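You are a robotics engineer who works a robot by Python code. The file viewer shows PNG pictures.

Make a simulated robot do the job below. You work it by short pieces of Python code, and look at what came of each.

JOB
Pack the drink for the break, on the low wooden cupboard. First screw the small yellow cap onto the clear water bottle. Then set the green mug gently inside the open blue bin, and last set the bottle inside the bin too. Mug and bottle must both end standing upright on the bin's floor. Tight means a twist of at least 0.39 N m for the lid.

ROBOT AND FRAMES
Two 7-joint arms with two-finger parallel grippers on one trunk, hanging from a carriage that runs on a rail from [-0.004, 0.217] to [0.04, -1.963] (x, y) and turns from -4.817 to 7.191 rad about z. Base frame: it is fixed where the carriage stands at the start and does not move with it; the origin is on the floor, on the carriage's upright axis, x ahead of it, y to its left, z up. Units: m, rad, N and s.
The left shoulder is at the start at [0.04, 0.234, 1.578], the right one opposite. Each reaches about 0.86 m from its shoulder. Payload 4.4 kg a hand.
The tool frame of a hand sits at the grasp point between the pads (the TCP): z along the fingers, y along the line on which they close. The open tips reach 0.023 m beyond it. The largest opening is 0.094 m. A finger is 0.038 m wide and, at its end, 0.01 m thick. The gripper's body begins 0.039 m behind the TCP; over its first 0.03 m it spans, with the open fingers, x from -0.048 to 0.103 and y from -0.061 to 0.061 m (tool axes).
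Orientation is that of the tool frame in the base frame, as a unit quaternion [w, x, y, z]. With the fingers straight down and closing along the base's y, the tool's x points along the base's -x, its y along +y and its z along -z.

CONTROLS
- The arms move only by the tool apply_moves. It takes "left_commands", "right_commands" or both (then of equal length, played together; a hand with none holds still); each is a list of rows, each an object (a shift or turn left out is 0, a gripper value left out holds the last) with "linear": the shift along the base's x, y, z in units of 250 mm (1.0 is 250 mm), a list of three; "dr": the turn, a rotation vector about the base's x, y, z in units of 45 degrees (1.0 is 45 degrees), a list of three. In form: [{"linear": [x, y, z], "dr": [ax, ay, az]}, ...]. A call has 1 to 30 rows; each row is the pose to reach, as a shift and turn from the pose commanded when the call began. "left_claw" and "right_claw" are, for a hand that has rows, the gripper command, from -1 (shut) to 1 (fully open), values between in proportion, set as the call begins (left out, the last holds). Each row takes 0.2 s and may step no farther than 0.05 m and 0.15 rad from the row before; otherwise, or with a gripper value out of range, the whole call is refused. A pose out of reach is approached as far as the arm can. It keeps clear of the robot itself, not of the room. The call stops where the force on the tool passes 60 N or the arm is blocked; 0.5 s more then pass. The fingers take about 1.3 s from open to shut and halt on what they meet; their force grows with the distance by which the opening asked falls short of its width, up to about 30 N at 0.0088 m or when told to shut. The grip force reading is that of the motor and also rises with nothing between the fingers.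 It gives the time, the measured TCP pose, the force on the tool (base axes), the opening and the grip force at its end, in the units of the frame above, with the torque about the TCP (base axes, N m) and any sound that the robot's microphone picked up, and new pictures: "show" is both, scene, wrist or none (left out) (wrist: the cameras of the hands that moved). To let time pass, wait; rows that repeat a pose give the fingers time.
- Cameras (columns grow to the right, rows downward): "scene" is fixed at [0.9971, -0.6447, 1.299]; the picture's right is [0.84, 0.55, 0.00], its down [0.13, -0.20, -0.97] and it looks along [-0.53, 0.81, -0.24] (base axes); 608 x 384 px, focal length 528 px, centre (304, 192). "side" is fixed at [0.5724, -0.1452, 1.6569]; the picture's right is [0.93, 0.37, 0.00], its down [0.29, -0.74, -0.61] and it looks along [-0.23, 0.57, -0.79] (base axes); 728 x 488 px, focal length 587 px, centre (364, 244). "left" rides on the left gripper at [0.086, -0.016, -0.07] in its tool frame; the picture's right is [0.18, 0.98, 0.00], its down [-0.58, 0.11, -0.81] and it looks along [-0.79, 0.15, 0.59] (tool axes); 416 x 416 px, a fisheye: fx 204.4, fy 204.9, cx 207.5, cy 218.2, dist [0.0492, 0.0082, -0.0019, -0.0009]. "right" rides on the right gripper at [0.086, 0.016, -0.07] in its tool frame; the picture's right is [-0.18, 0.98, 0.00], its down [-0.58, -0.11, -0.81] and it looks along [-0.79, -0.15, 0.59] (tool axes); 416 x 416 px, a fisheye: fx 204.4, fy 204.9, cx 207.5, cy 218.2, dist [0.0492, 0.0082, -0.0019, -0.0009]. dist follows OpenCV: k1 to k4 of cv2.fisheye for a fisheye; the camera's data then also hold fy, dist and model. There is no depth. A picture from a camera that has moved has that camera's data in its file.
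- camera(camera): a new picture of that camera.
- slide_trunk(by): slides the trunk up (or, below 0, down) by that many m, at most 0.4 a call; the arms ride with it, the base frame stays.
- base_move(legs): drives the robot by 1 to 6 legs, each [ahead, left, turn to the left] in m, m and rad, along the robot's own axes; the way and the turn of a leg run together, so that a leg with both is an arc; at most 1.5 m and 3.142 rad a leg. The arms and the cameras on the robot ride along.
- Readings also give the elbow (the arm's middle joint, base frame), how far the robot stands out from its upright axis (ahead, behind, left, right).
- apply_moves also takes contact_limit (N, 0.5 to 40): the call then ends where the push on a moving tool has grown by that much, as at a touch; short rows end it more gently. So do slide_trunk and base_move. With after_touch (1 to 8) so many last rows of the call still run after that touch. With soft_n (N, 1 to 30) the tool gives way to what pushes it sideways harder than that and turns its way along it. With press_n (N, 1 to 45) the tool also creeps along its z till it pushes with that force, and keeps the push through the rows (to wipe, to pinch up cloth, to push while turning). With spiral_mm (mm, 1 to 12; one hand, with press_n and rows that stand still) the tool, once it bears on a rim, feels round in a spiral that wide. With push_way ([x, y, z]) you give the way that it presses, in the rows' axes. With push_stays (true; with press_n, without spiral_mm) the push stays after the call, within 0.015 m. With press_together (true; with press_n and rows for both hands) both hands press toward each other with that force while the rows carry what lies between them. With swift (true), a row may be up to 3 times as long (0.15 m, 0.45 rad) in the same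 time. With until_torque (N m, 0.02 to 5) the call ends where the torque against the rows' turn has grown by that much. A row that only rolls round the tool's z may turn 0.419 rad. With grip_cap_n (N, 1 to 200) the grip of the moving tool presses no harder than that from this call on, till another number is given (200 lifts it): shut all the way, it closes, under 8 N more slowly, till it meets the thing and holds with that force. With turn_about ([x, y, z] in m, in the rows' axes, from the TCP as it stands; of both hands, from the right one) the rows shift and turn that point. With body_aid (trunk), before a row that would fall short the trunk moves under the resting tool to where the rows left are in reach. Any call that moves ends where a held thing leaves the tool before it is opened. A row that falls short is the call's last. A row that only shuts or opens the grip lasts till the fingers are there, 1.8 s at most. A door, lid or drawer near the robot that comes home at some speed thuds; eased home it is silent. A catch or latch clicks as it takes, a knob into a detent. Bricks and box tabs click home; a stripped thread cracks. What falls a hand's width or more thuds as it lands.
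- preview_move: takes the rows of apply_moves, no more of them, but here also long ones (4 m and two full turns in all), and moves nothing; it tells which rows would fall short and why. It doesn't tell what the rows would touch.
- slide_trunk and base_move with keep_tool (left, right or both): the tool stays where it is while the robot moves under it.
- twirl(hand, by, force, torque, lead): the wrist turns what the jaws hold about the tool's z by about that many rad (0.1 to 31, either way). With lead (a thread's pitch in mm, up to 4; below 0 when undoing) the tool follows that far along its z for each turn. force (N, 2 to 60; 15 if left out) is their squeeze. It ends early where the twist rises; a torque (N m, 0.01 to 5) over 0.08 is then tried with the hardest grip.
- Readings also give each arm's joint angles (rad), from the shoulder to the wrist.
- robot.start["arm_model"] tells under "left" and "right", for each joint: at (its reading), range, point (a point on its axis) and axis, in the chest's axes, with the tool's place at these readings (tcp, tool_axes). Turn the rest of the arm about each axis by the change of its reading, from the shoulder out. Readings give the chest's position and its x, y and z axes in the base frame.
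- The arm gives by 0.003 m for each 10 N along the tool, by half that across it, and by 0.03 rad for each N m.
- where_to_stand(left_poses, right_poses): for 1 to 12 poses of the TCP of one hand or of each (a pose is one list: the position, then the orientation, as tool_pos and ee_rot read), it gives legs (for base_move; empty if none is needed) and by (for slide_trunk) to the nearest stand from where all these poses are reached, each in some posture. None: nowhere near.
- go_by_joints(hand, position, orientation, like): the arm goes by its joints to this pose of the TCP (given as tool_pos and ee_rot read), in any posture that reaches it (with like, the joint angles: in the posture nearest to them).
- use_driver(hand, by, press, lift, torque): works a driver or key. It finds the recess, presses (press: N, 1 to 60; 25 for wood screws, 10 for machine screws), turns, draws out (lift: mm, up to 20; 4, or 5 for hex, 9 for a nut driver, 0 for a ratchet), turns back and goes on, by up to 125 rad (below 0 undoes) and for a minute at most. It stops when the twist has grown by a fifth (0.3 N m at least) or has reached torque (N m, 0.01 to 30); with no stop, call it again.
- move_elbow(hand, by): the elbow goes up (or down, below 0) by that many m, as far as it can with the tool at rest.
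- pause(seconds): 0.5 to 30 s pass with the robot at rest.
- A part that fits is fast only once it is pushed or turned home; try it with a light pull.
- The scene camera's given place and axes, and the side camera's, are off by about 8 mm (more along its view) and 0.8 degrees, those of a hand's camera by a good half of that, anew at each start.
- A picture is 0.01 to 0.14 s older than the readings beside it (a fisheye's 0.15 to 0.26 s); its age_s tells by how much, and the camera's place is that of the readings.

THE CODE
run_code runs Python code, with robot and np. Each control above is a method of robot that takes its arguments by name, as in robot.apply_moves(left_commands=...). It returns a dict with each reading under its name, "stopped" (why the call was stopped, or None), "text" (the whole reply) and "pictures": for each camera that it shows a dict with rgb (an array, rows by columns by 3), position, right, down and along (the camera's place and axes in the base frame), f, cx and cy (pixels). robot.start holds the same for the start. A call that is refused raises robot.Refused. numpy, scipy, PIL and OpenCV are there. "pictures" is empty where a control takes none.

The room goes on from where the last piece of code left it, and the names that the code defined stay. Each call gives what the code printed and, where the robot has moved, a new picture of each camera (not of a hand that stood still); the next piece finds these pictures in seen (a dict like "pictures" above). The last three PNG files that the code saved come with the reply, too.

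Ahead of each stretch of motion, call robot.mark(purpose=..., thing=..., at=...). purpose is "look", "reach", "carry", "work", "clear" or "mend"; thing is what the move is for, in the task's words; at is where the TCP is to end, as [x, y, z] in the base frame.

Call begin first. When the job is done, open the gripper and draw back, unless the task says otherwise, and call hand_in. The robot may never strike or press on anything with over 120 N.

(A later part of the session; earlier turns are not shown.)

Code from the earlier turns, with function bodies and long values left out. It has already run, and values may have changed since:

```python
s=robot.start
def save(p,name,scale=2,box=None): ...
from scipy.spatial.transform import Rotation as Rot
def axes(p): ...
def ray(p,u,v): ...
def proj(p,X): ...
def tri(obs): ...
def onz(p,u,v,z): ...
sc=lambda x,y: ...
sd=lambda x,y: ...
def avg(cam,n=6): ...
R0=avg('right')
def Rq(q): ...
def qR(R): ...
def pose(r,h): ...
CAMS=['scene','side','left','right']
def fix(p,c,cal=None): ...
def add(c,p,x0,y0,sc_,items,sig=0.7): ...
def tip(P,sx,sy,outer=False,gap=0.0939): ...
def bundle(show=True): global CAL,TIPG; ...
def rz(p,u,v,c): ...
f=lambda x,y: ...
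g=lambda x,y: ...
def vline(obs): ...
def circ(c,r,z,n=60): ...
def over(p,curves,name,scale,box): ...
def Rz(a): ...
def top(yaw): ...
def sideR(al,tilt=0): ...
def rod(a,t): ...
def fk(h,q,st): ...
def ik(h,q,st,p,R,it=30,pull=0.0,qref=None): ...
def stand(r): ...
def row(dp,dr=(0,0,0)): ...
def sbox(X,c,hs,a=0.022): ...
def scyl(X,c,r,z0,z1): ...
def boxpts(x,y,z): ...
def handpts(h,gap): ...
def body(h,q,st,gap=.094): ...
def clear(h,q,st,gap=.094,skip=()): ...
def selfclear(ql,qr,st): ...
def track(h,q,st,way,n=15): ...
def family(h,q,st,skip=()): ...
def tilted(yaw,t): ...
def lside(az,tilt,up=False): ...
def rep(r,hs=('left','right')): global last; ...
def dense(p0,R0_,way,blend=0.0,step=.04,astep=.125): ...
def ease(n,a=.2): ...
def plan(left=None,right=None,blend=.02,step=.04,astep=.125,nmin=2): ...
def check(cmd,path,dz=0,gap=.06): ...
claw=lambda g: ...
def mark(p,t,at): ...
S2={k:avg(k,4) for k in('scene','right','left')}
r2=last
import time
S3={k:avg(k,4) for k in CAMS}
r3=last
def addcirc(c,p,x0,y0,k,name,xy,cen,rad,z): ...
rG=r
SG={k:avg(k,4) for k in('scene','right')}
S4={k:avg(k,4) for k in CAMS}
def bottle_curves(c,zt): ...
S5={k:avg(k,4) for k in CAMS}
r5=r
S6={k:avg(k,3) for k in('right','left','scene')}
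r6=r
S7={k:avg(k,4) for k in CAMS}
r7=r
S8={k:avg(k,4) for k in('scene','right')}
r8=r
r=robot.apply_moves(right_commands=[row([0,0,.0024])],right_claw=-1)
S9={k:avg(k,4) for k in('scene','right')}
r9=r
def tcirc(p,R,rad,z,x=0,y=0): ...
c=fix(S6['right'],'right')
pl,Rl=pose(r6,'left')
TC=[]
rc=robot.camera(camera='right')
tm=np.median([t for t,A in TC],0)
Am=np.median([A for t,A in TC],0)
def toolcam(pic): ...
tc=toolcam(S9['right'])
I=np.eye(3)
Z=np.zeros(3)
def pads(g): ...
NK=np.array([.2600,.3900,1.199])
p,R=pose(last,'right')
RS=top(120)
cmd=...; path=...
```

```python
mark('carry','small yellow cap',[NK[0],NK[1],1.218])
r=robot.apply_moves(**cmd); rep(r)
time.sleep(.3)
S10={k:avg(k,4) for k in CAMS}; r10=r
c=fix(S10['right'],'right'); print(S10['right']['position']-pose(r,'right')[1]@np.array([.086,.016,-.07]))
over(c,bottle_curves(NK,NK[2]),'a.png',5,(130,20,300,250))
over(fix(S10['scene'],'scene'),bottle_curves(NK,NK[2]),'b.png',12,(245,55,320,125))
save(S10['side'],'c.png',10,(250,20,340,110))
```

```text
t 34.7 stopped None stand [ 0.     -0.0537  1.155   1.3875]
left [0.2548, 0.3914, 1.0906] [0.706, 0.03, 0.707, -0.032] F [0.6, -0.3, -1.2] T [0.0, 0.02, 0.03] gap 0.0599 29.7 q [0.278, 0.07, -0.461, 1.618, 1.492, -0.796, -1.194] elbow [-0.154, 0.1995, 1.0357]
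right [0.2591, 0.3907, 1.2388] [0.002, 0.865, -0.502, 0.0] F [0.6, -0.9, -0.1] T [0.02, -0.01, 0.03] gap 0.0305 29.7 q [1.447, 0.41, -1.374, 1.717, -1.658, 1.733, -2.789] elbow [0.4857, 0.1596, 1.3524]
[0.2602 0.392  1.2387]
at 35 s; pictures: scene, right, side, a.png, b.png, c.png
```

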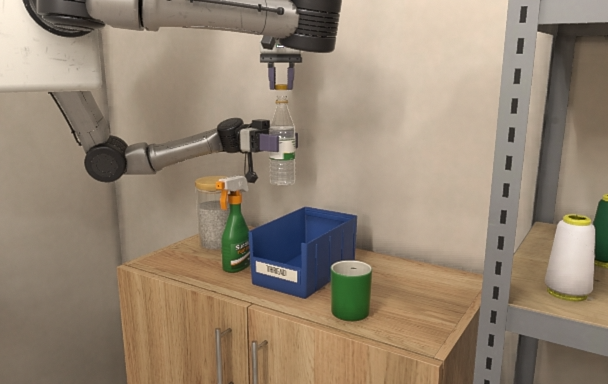

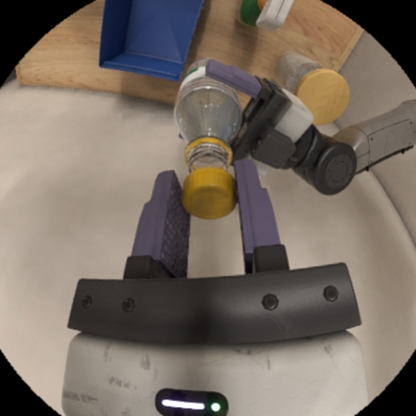

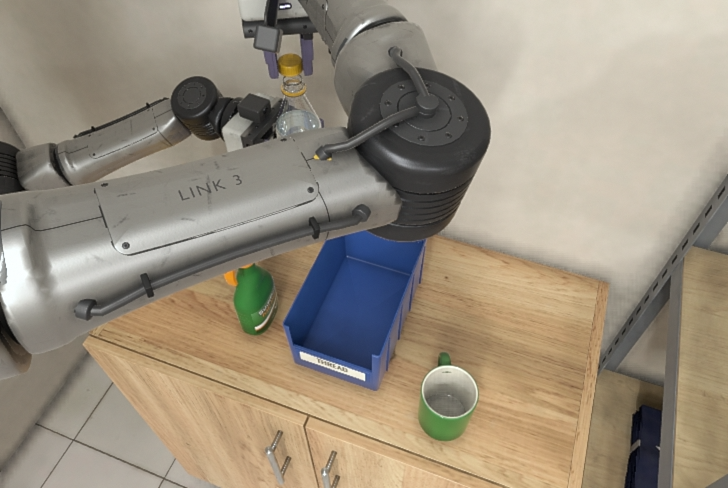

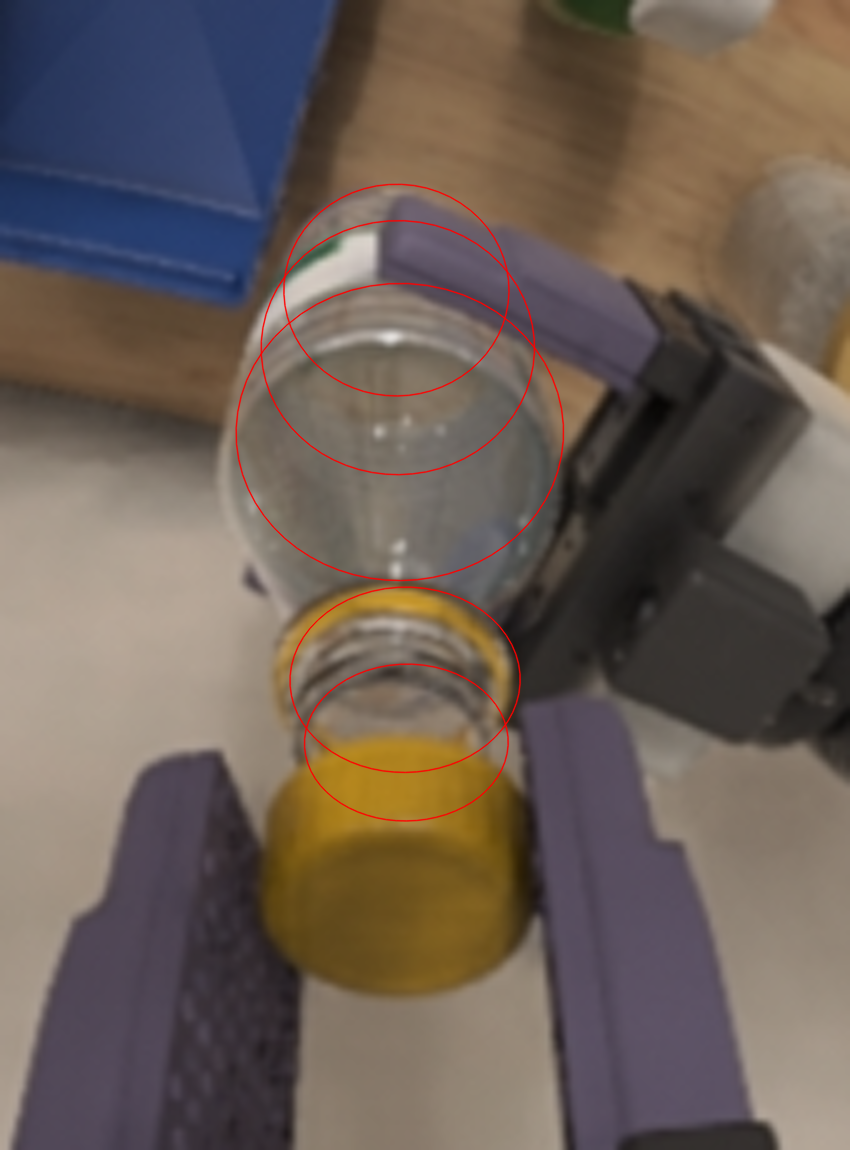

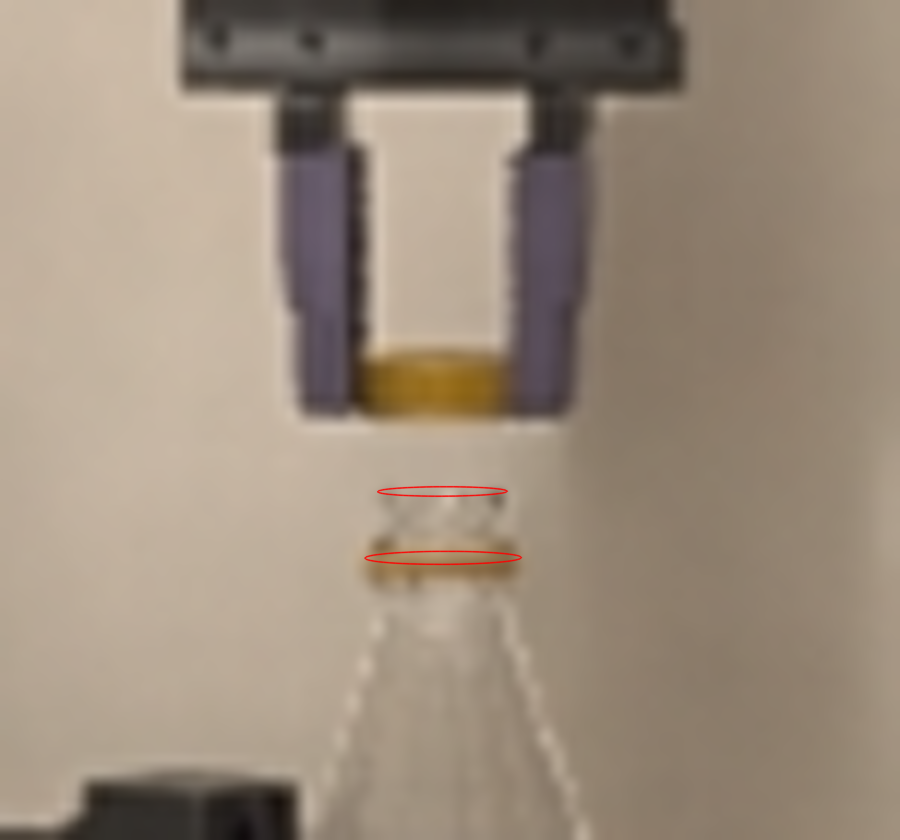

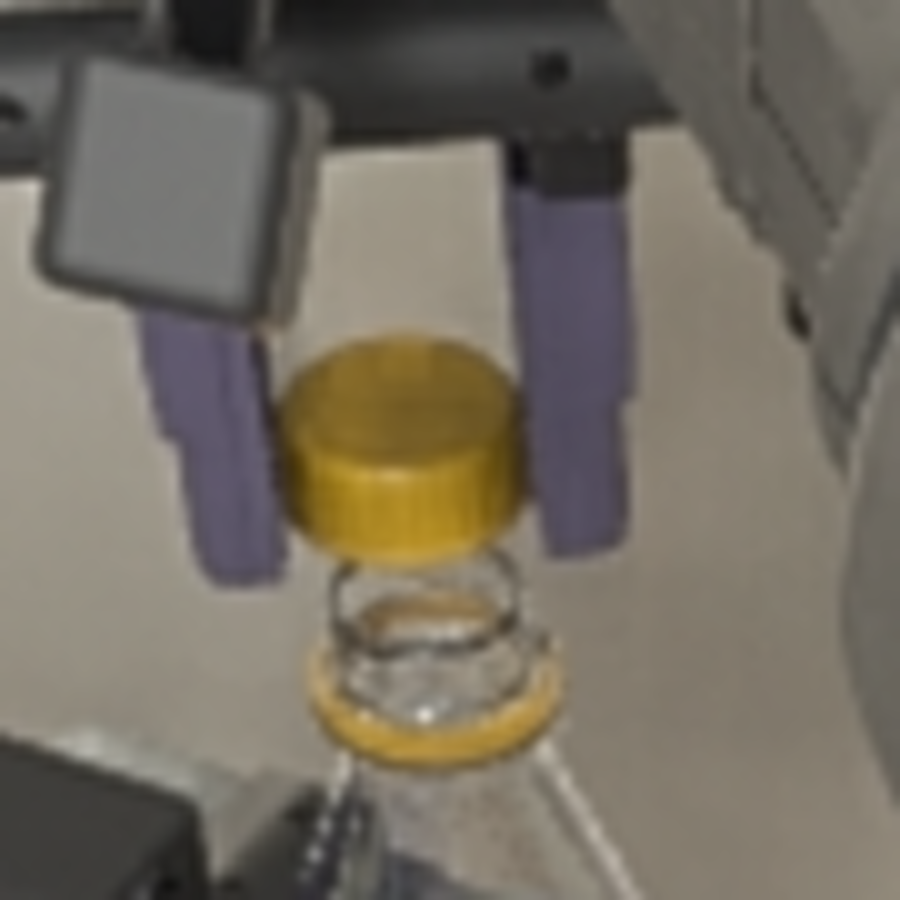

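```python
cs,cd,cr=[fix(S10[k],k) for k in('scene','side','right')]
px=lambda c,x0,y0,k,x,y:(c,x0+x/k-.5,y0+y/k-.5)
capo=[px(cs,245,55,12,437,355),px(cd,250,20,10,402,402),px(cr,130,140,6,474,386)]
ringo=[px(cs,245,55,12,441,563),px(cd,250,20,10,436,680),px(cr,130,20,5,396,692)]
necko=[px(cs,245,55,12,442,494),px(cd,250,20,10,426,598),px(cr,130,20,5,398,750)]
for idx in([0,1],[0,2],[0,1,2]):
    a=tri([capo[i] for i in idx]);b=tri([ringo[i] for i in idx]);n=tri([necko[i] for i in idx]); print(idx,a,b[0]-a[0],n[0]-a[0])
tc=toolcam(S10['right'])
over(tc,[tcirc(Z,I,.0155,.0128,.0005),tcirc(Z,I,.0155,.0242,.0005),tcirc(Z,I,.0125,.039,.0005),tcirc(Z,I,.0158,.0505,.0005),tcirc(Z,I,.0158,.0545,.0005)],'a.png',10,(165,125,255,230))
ct=tri(capo[:2])[0]
over(cd,[circ(ct,.0155,ct[2]-.001),circ(ct,.0155,ct[2]-.0125),circ(ct,.0125,ct[2]-.0275),circ(ct,.0158,ct[2]-.039),circ(ct,.0158,ct[2]-.043)],'b.png',16,(265,45,320,105))
```

```text
[0, 1] (array([0.2588, 0.3915, 1.2255]), [0.0007, 0.0007]) [ 0.0009 -0.0011 -0.0405] [ 0.0017 -0.002  -0.0269]
[0, 2] (array([0.2598, 0.3912, 1.2259]), [0.0014, 0.0014]) [ 0.     -0.     -0.0408] [ 0.0005 -0.0007 -0.0273]
[0, 1, 2] (array([0.2597, 0.3913, 1.226 ]), [0.0014, 0.0002, 0.0015]) [ 0.0001 -0.0003 -0.0409] [ 0.0006 -0.0011 -0.0274]
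at 35 s; pictures: a.png, b.png
```

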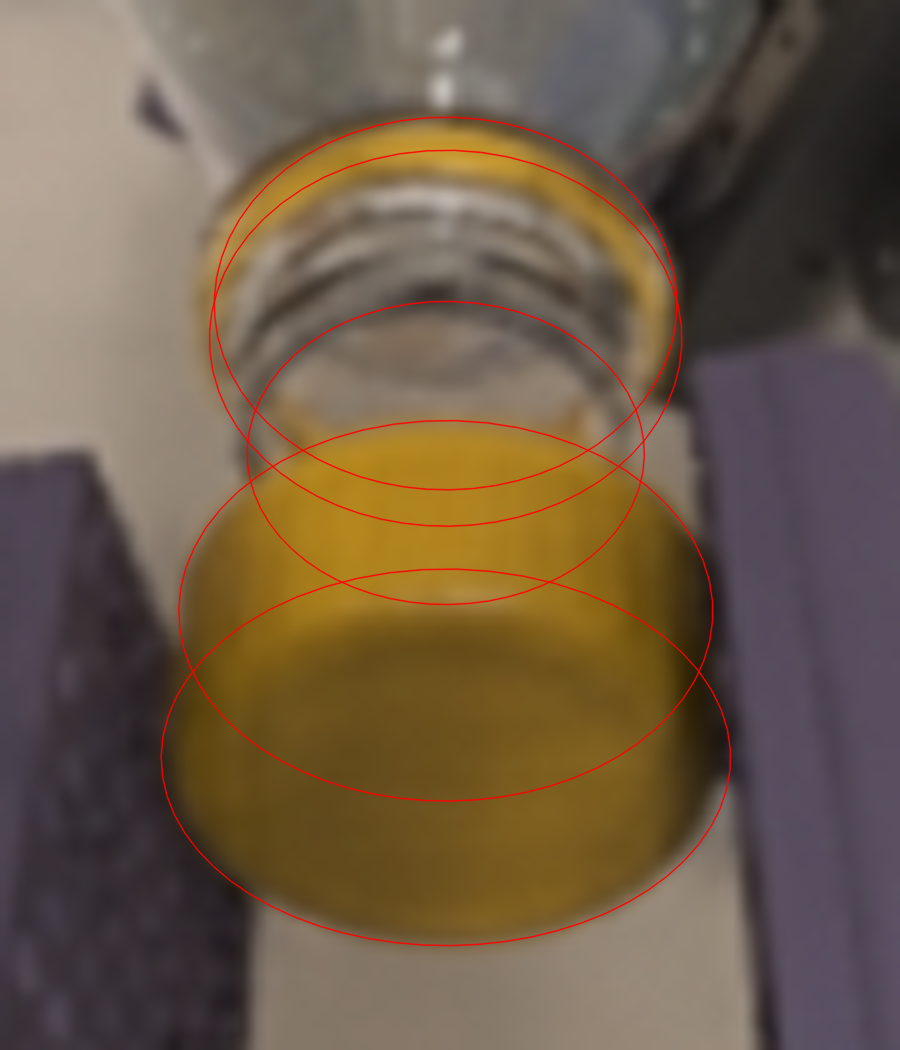

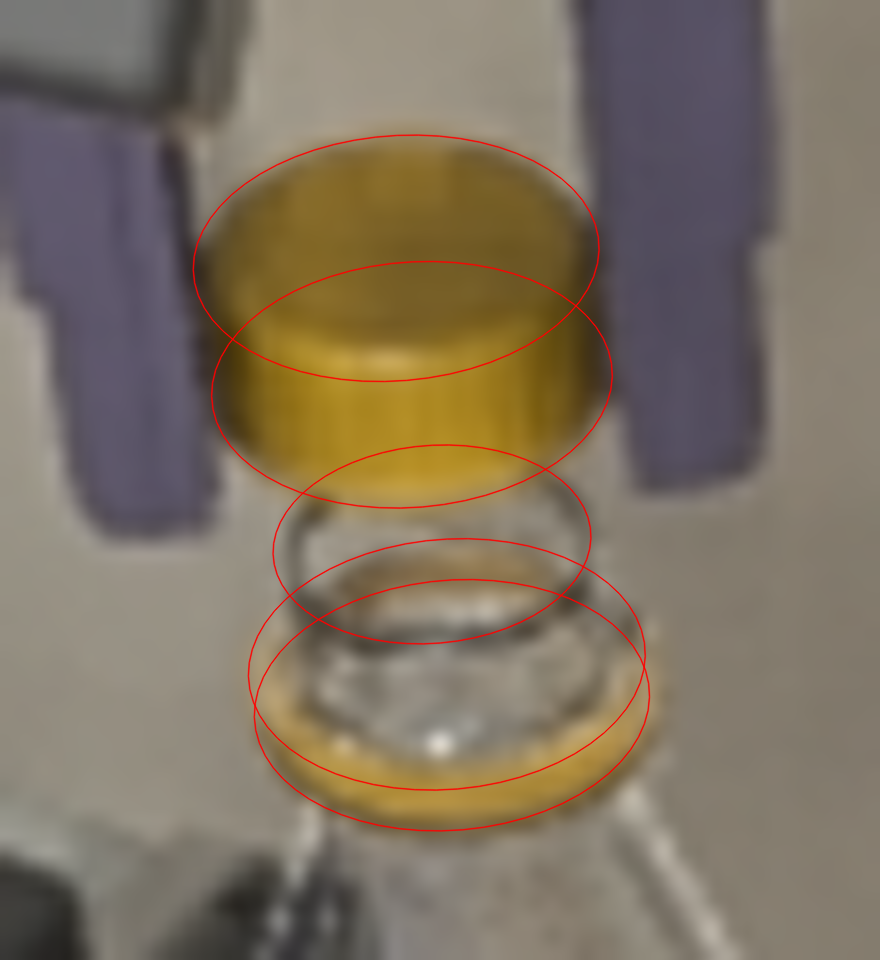

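```python
rows=[row([.0006,-.0001,-z]) for z in (.005,.010,.014,.016,.018,.020,.022,.024,.026)]
r=robot.apply_moves(right_commands=rows,contact_limit=4); rep(r); print(r['text'][:400])
S11={k:avg(k,4) for k in CAMS}; r11=r
save(S11['right'],'a.png',10,(165,140,255,230));save(S11['scene'],'b.png',12,(245,55,320,125));save(S11['side'],'c.png',16,(265,50,320,110))
```

```text
t 37.2 stopped stopped in row 9 (right hand): the force on the tool changed by as much as was asked; the commanded pose now lies on the row's line, as far along as the tool got stand [ 0.     -0.0537  1.155   1.3875]
left [0.2536, 0.3914, 1.0893] [0.705, 0.028, 0.708, -0.033] F [-0.5, 0.8, -0.7] T [-0.04, -0.03, -0.02] gap 0.0599 30.3 q [0.276, 0.072, -0.463, 1.616, 1.492, -0.796, -1.194] elbow [-0.1573, 0.2008, 1.0325]
right [0.2599, 0.3918, 1.216] [0.001, 0.864, -0.503, -0.001] F [-0.4, 0.2, -0.6] T [0.03, 0.01, 0.01] gap 0.0305 29.7 q [1.415, 0.415, -1.395, 1.717, -1.693, 1.702, -2.794] elbow [0.4884, 0.1596, 1.3362]
time_s: 37.2
left_tool_pos: [0.2536, 0.3914, 1.0893]
left_ee_rot: [0.705, 0.028, 0.708, -0.033]
left_force: [-0.5, 0.8, -0.7]
left_torque: [-0.04, -0.03, -0.02]
left_finger_gap: 0.0599
left_grip_force: 30.3
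left_joint angles: [0.276, 0.072, -0.463, 1.616, 1.492, -0.796, -1.194]
left_elbow: [-0.1573, 0.2008, 1.0325]
right_tool_pos: [0.2599, 0.3918, 1.216]
right_ee_rot: [0.001, 0.864, -0.503, -0.001
at 37 s; pictures: scene, right, left, side, a.png, b.png, c.png
```

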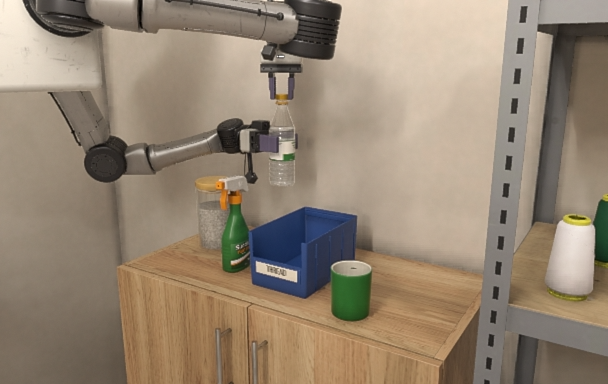

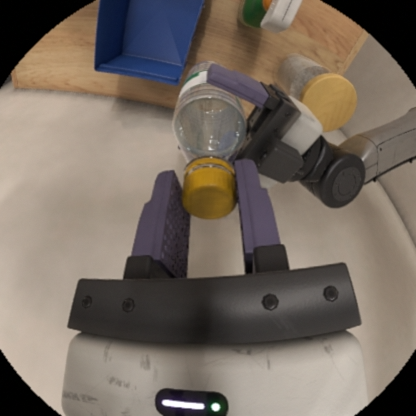

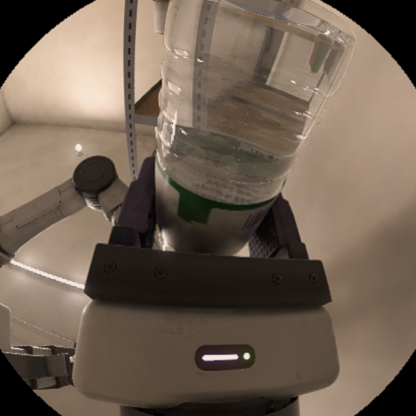

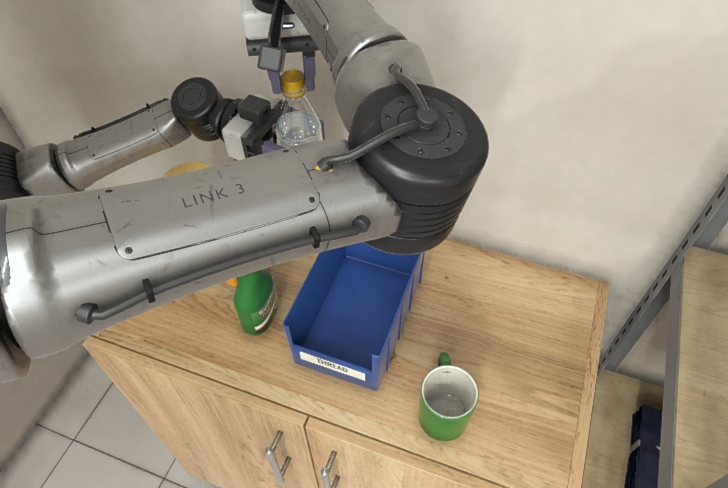

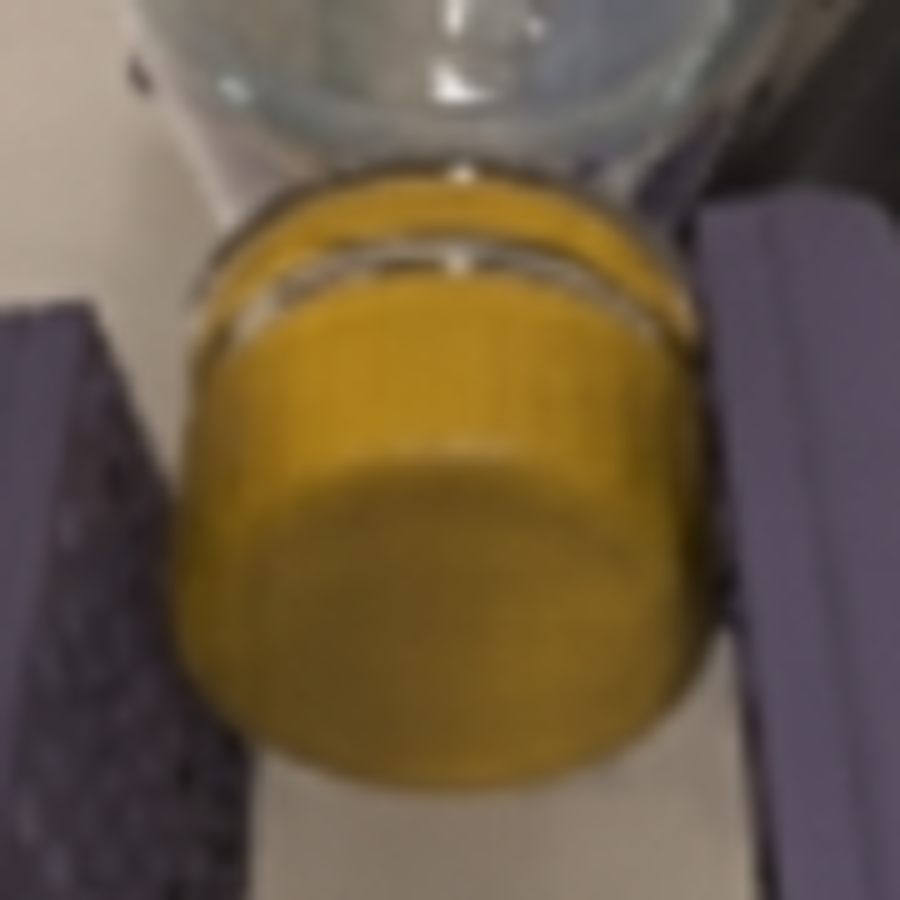

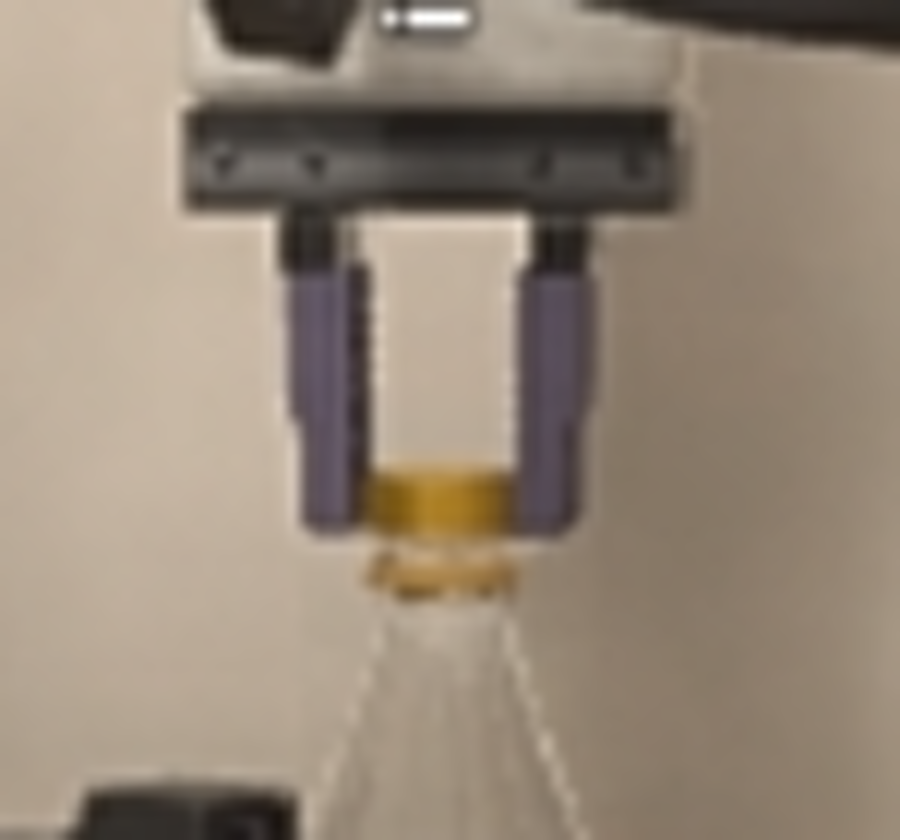

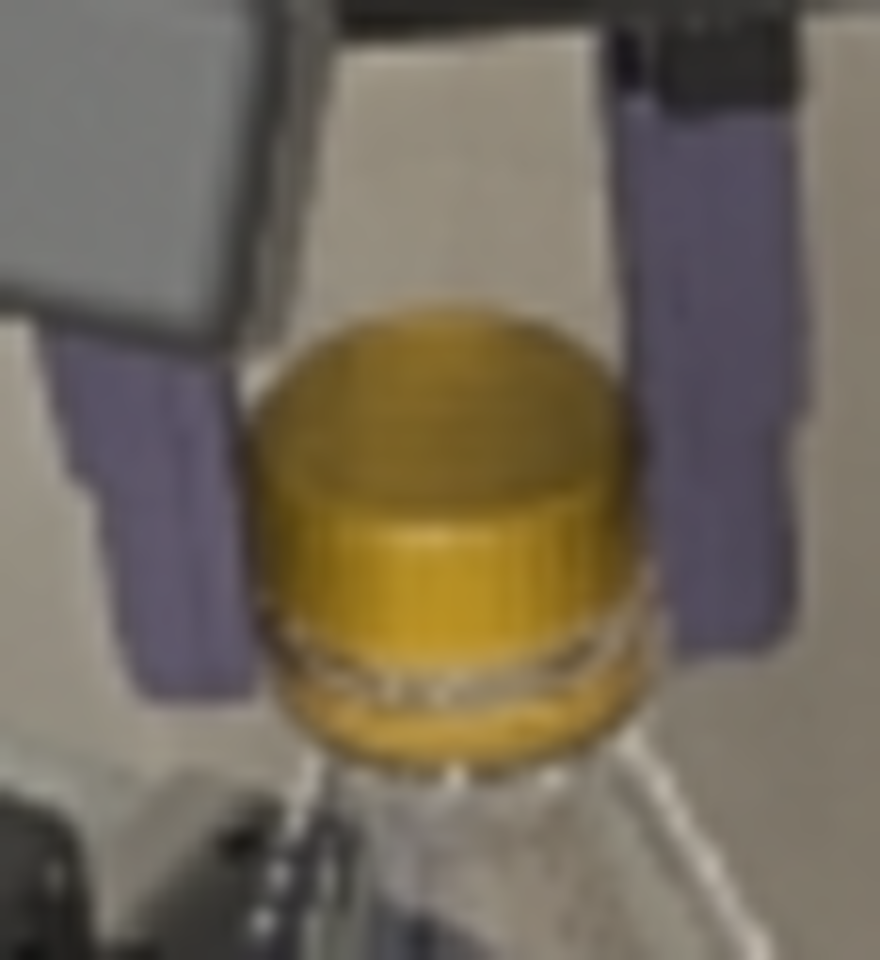

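```python
angs=np.cumsum([.12,.22]+[.3]*11+[.2,.15]+[.115]*14); print(len(angs),angs[-1])
rows=[row([0,0,0],[0,0,-a]) for a in angs]
pv=robot.preview_move(right_commands=rows)['text']; print(pv)
if 'every row' in pv:
    mark('work','small yellow cap',pose(last,'right')[0]-[0,0,.003])
    r=robot.apply_moves(right_commands=rows,press_n=4,until_torque=.2); rep(r); print(r['text'])
    S12={k:avg(k,4) for k in CAMS}; r12=r
    save(S12['right'],'a.png',10,(165,140,255,230));save(S12['scene'],'b.png',12,(245,55,320,125))
```

```text
29 5.600000000000002
every row is in reach
t 41.7 stopped stopped in row 20 (right hand): the torque grew by the amount asked; the commanded pose is now the measured one stand [-0.0001 -0.0538  1.155   1.3875]
left [0.2531, 0.3905, 1.0876] [0.708, 0.026, 0.705, -0.033] F [0.0, -0.9, -0.2] T [-0.03, -0.04, 0.32] gap 0.0599 29.6 q [0.272, 0.068, -0.457, 1.613, 1.503, -0.794, -1.206] elbow [-0.1525, 0.1977, 1.0351]
right [0.2595, 0.3903, 1.2119] [0.0, 0.911, 0.413, -0.003] F [-0.3, 0.9, -0.7] T [0.04, 0.06, -0.33] gap 0.0305 29.9 q [1.237, 0.367, -1.164, 1.721, -1.847, 1.881, 1.548] elbow [0.4721, 0.156, 1.2844]
time_s: 41.7
left_tool_pos: [0.2531, 0.3905, 1.0876]
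left_ee_rot: [0.708, 0.026, 0.705, -0.033]
left_force: [0.0, -0.9, -0.2]
left_torque: [-0.03, -0.04, 0.32]
left_finger_gap: 0.0599
left_grip_force: 29.6
left_joint angles: [0.272, 0.068, -0.457, 1.613, 1.503, -0.794, -1.206]
left_elbow: [-0.1525, 0.1977, 1.0351]
right_tool_pos: [0.2595, 0.3903, 1.2119]
right_ee_rot: [0.0, 0.911, 0.413, -0.003]
right_force: [-0.3, 0.9, -0.7]
right_torque: [0.04, 0.06, -0.33]
right_finger_gap: 0.0305
right_grip_force: 29.9
right_joint angles: [1.237, 0.367, -1.164, 1.721, -1.847, 1.881, 1.548]
right_elbow: [0.4721, 0.156, 1.2844]
right joints allow a turn about the tool's z of: [1.396, -4.538]
trunk travel left (down, up): [-0.525, 0.245]
robot x, y, heading: [-0.0001, -0.0547, 1.155]
stands out: [0.619, 0.094, 0.312, 0.416]
chest position: [-0.0001, -0.0538, 1.3875]
chest axes: [[0.4063, 0.9137, -0.0004], [-0.9137, 0.4063, 0.0], [0.0002, 0.0004, 1.0]]
stopped in row 20 (right hand): the torque grew by the amount asked; the commanded pose is now the measured one
at 42 s; pictures: scene, right, left, side, a.png, b.png
```

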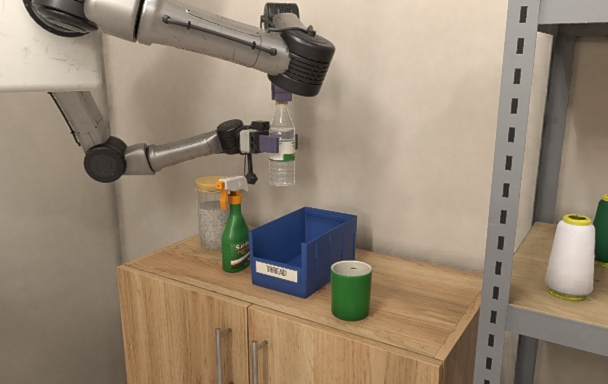

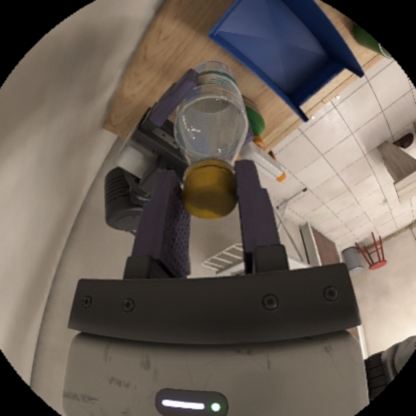

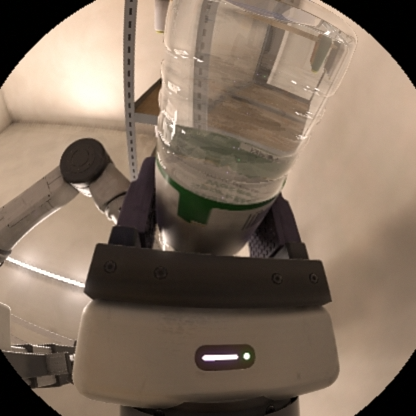

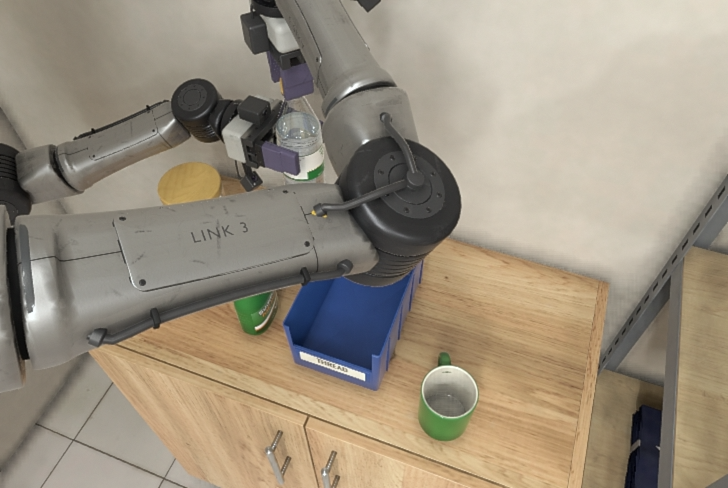

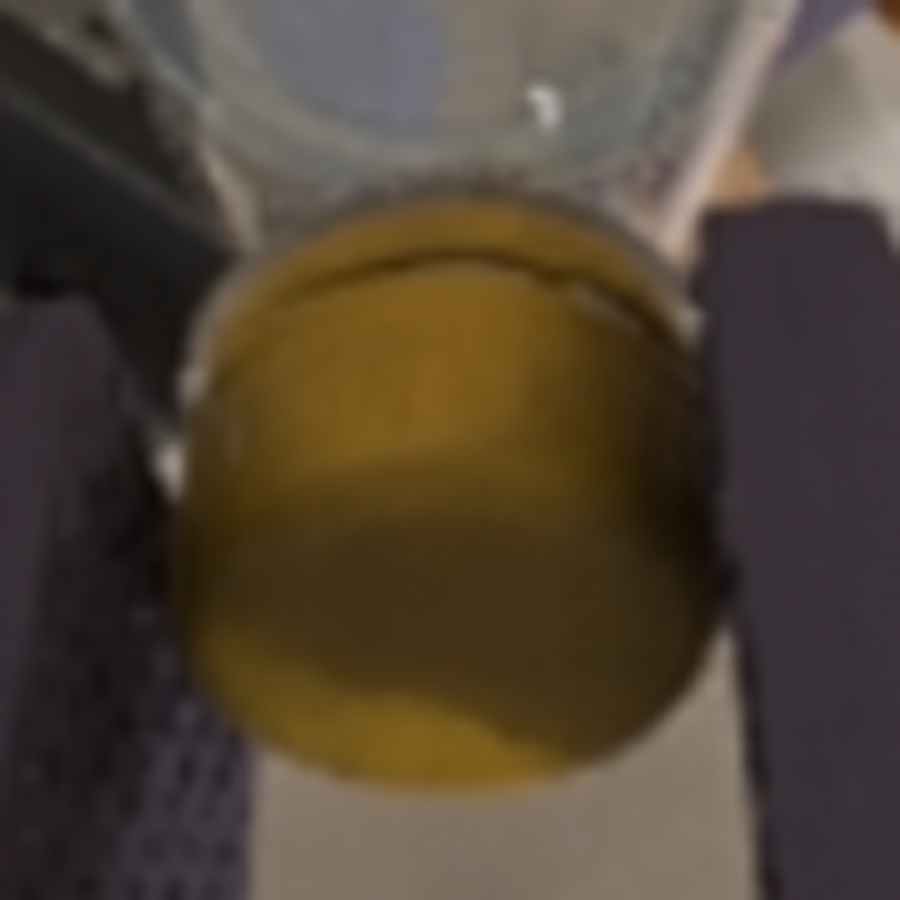

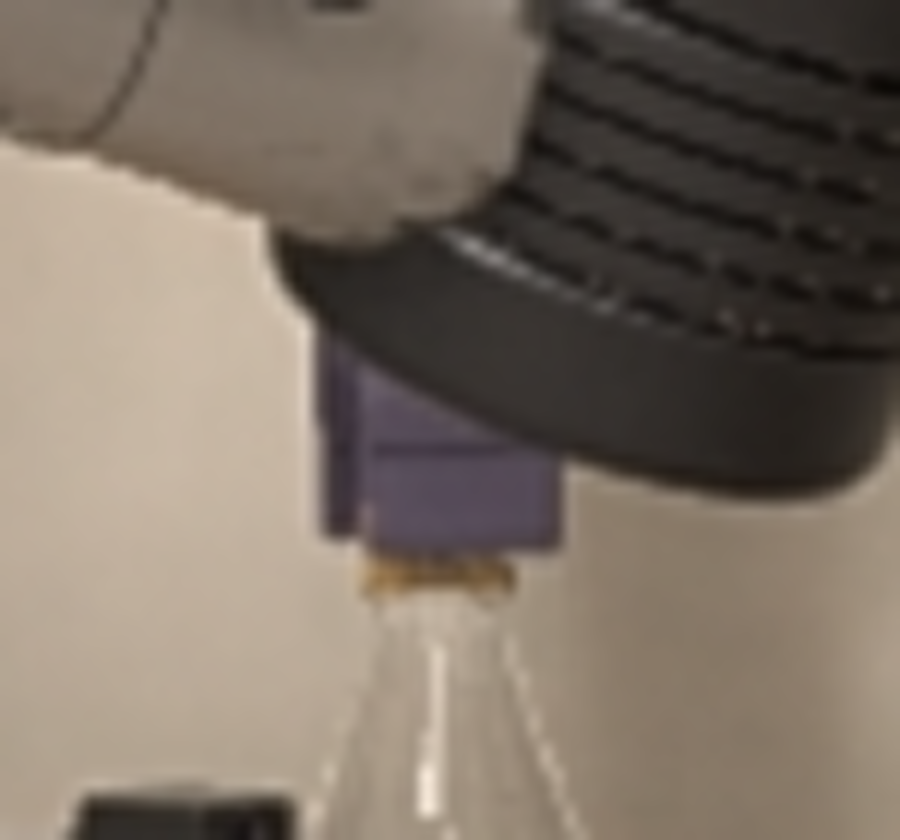

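```python
rows=[row([0,0,0],[0,0,-a]) for a in (.025,.05,.075,.10,.12)]
r=robot.apply_moves(right_commands=rows,until_torque=1.1); rep(r); print(r['text'][-330:])
print(np.degrees(2*np.arctan2(r['right_ee_rot'][2],r['right_ee_rot'][1])))
```

```text
t 42.9 stopped None stand [ 0.0001 -0.0536  1.155   1.3874]
left [0.2535, 0.3904, 1.0879] [0.707, 0.035, 0.705, -0.045] F [1.0, -0.5, 0.9] T [-0.15, 0.01, -0.42] gap 0.0599 30.0 q [0.281, 0.07, -0.459, 1.602, 1.522, -0.815, -1.213] elbow [-0.1534, 0.2013, 1.0365]
right [0.2596, 0.3904, 1.2128] [0.001, 0.928, 0.372, -0.003] F [-0.2, 0.2, -1.8] T [0.19, 0.11, 0.4] gap 0.0305 29.4 q [1.34, 0.4, -1.304, 1.717, -1.752, 1.772, 1.662] elbow [0.4819, 0.1575, 1.3126]
3126]
right joints allow a turn about the tool's z of: [1.396, -4.712]
trunk travel left (down, up): [-0.525, 0.245]
robot x, y, heading: [-0.0001, -0.0547, 1.155]
stands out: [0.616, 0.094, 0.314, 0.424]
chest position: [0.0001, -0.0536, 1.3874]
chest axes: [[0.4063, 0.9137, -0.0001], [-0.9137, 0.4063, 0.0], [0.0, 0.0001, 1.0]]
43.687953844875054
at 43 s; pictures: scene, right, left, side
```

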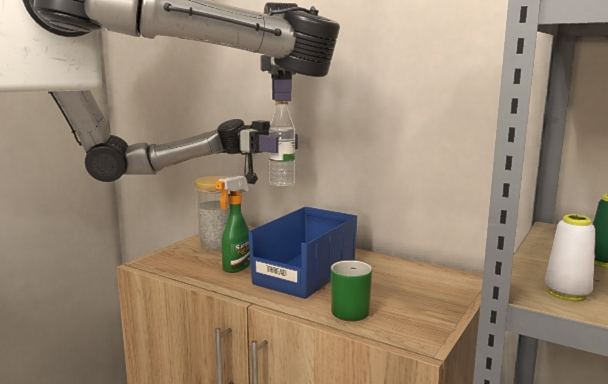

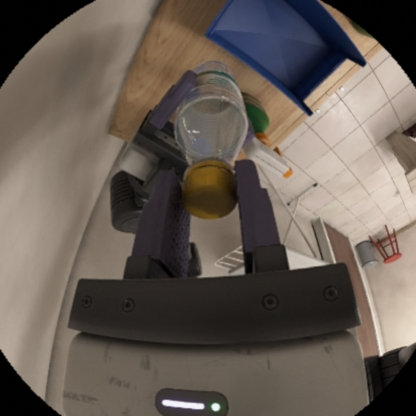

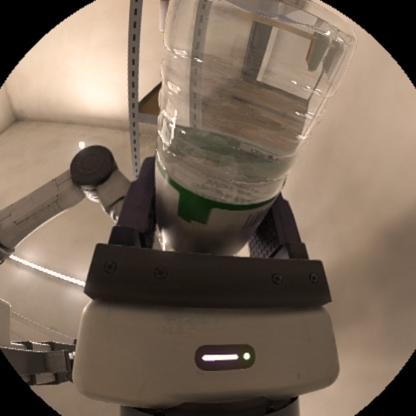

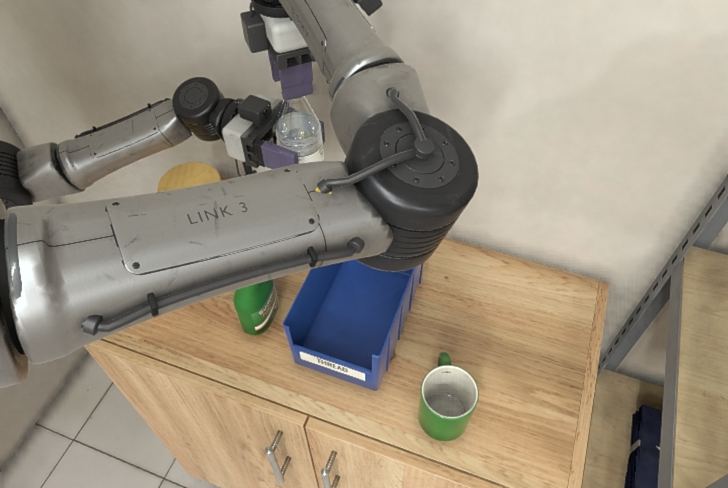

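```python
L13=seen['left']
rows=[row([0,0,0],[0,0,-a]) for a in (.025,.05,.075,.10)]
r=robot.apply_moves(right_commands=rows,until_torque=.4); rep(r); print([l for l in r['text'].split('\n') if 'sound' in l or 'heard' in l],[k for k in r if k not in s])
print(np.degrees(2*np.arctan2(r['right_ee_rot'][2],r['right_ee_rot'][1])))
S13={k:avg(k,4) for k in CAMS}; r13=r
save(np.hstack([S11['left']['rgb'],S13['left']['rgb']]),'a.png',2); save(S13['right'],'b.png',10,(165,140,255,230))
```

```text
t 44.2 stopped None stand [ 0.     -0.0537  1.155   1.3877]
left [0.2529, 0.3901, 1.088] [0.708, 0.035, 0.704, -0.045] F [0.3, -1.0, 0.1] T [-0.09, -0.04, -0.58] gap 0.0599 29.5 q [0.281, 0.07, -0.459, 1.6, 1.529, -0.819, -1.22] elbow [-0.1534, 0.2013, 1.0365]
right [0.2588, 0.3909, 1.2117] [-0.001, 0.946, 0.324, -0.001] F [-0.3, 0.5, -1.6] T [0.19, 0.03, 0.56] gap 0.0305 29.7 q [1.384, 0.41, -1.365, 1.723, -1.721, 1.723, 1.775] elbow [0.4834, 0.1586, 1.3281]
[] ["right joints allow a turn about the tool's z of"]
37.81212199443301
at 44 s; pictures: scene, right, left, side, a.png, b.png
```

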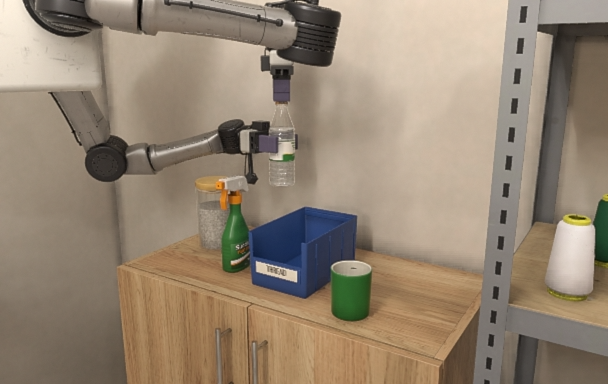

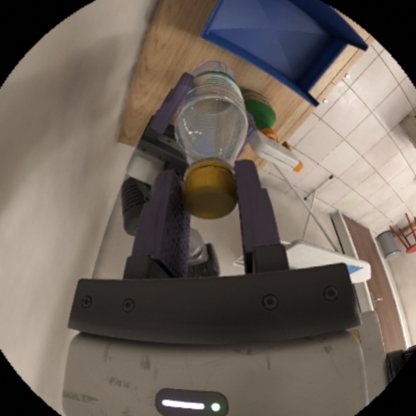

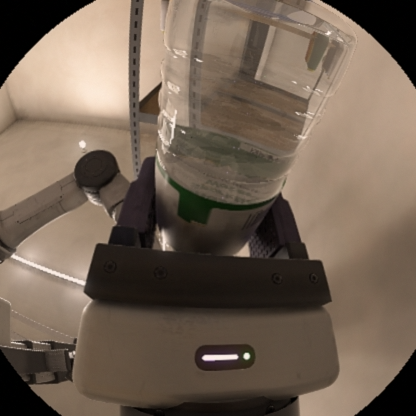

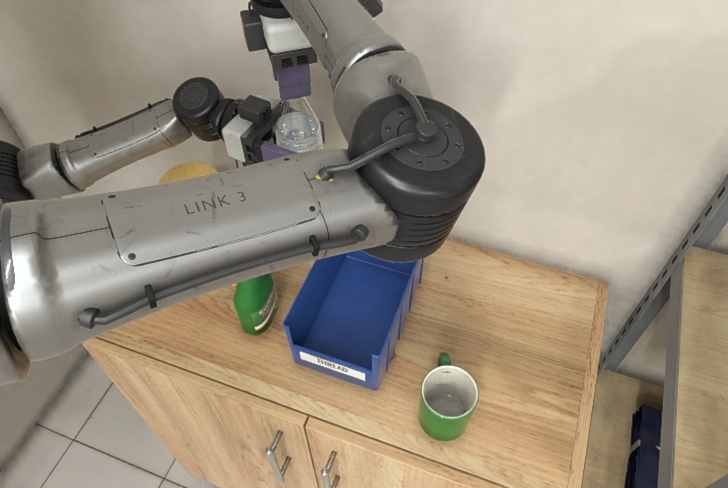

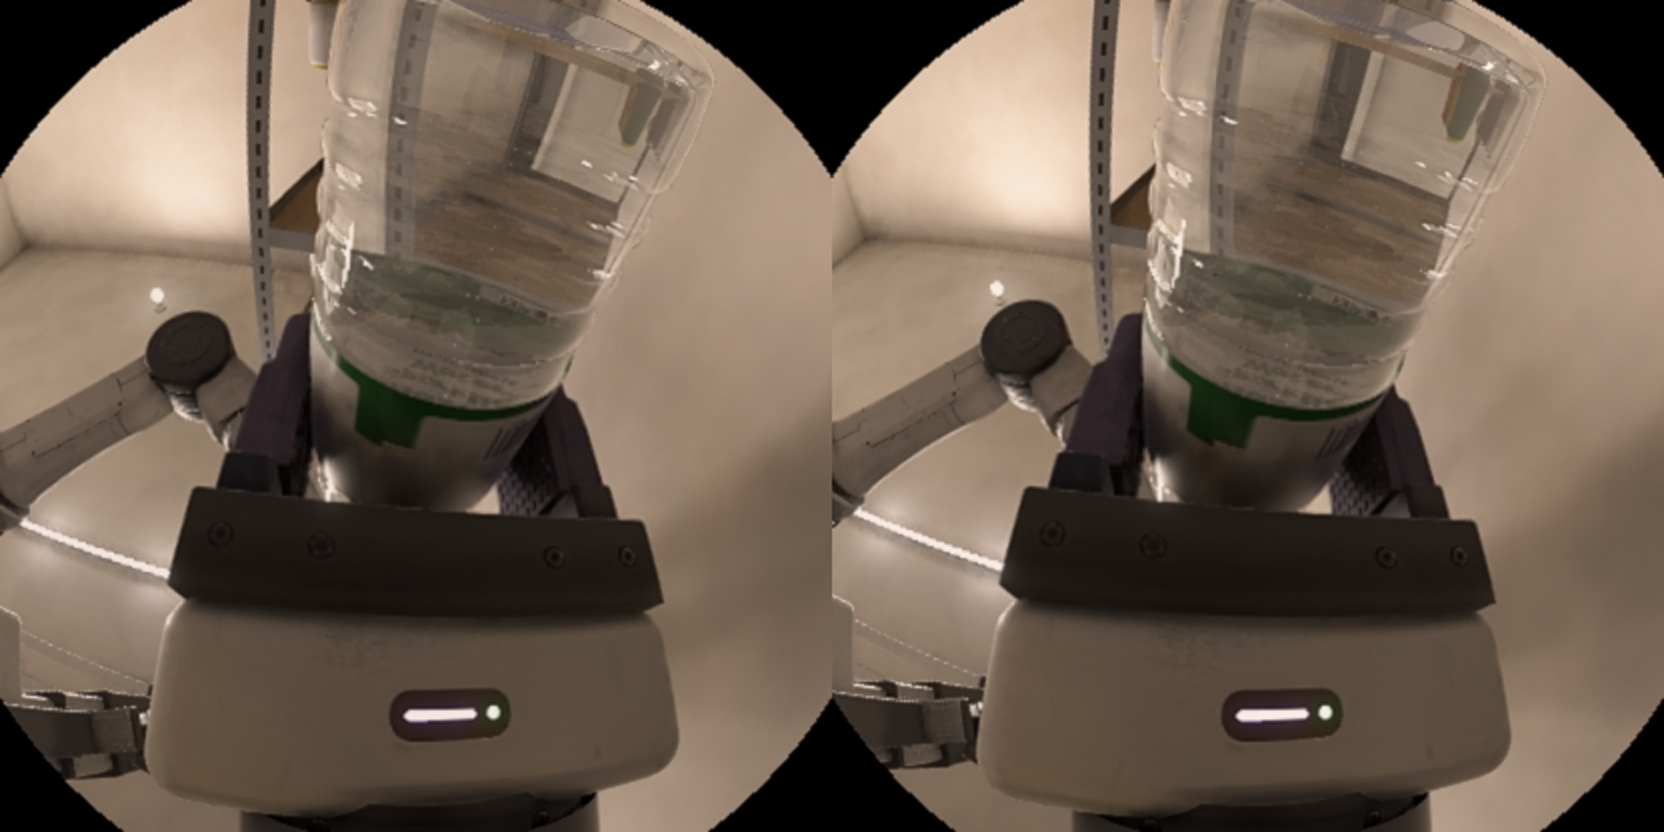

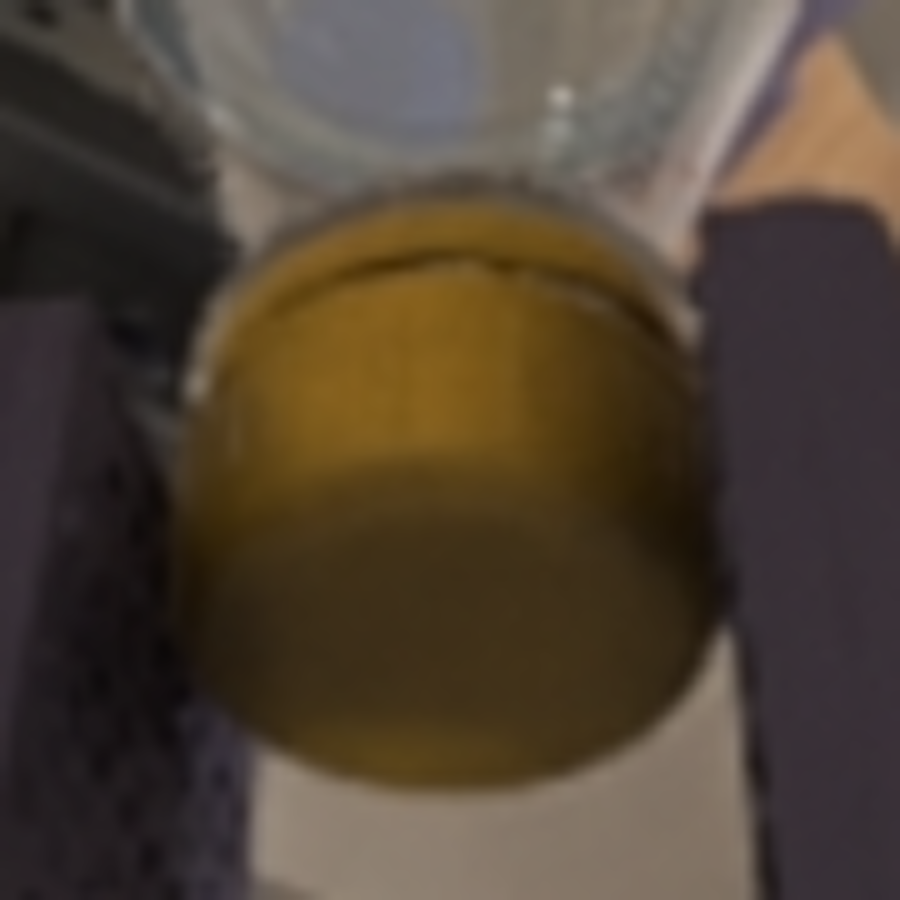

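```python
pr,Rr=pose(last,'right'); PCAP=pr.copy()
mark('clear','small yellow cap',pr+[0,0,.04])
r=robot.apply_moves(right_commands=[row([0,0,0])],right_claw=claw(.05)); rep(r)
S14={k:avg(k,3) for k in('right','scene')}; r14=r
assert r['right_finger_gap']>.045
MUG=np.array([.5567,.202,.896]); RM=top(72-180); pr,Rr=pose(last,'right')
cmd,path=plan(right=[(pr+[0,0,.045],Rr),(pr+[.09,-.055,.04],top(-135)),([.545,.21,1.03],RM),([MUG[0],MUG[1],.98],RM),([MUG[0],MUG[1],.945],RM)],blend=.012,step=.045)
print([ (p-pr).round(3) for p,R in path['right'][:9]])
check(cmd,path,gap=.094)
```

```text
t 44.9 stopped None stand [ 0.     -0.0536  1.155   1.3877]
left [0.253, 0.3907, 1.0871] [0.707, 0.03, 0.706, -0.036] F [0.3, -0.1, 0.4] T [-0.01, 0.01, 0.02] gap 0.0599 30.4 q [0.276, 0.07, -0.459, 1.607, 1.51, -0.801, -1.21] elbow [-0.1562, 0.1992, 1.0359]
right [0.2611, 0.3897, 1.2105] [0.0, 0.948, 0.317, -0.001] F [1.0, -0.3, -0.2] T [-0.03, -0.02, 0.02] gap 0.0503 0.1 q [1.384, 0.41, -1.363, 1.721, -1.721, 1.723, 1.789] elbow [0.4871, 0.1574, 1.3282]
[array([ 0.   , -0.   ,  0.009]), array([ 0.001, -0.   ,  0.03 ]), array([ 0.018, -0.011,  0.044]), array([ 0.054, -0.033,  0.042]), array([ 0.089, -0.055,  0.037]), array([ 0.116, -0.072,  0.01 ]), array([ 0.142, -0.088, -0.019]), array([ 0.168, -0.105, -0.048]), array([ 0.193, -0.122, -0.078])]
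rows 16 {'right': (0.024, 'hand', 'mug', 15)} self (0.061, 'hand', 'hand', 0)
right end q [ 0.93  1.06 -1.49  1.61 -1.92  1.1   0.51] elbow [ 0.5842 -0.0836  1.2639] [(0.024, 'hand', 'mug'), (0.039, 'hand', 'bin'), (0.122, 'hand', 'table')]
every row is in reach
at 45 s; pictures: scene, right, left, side
```

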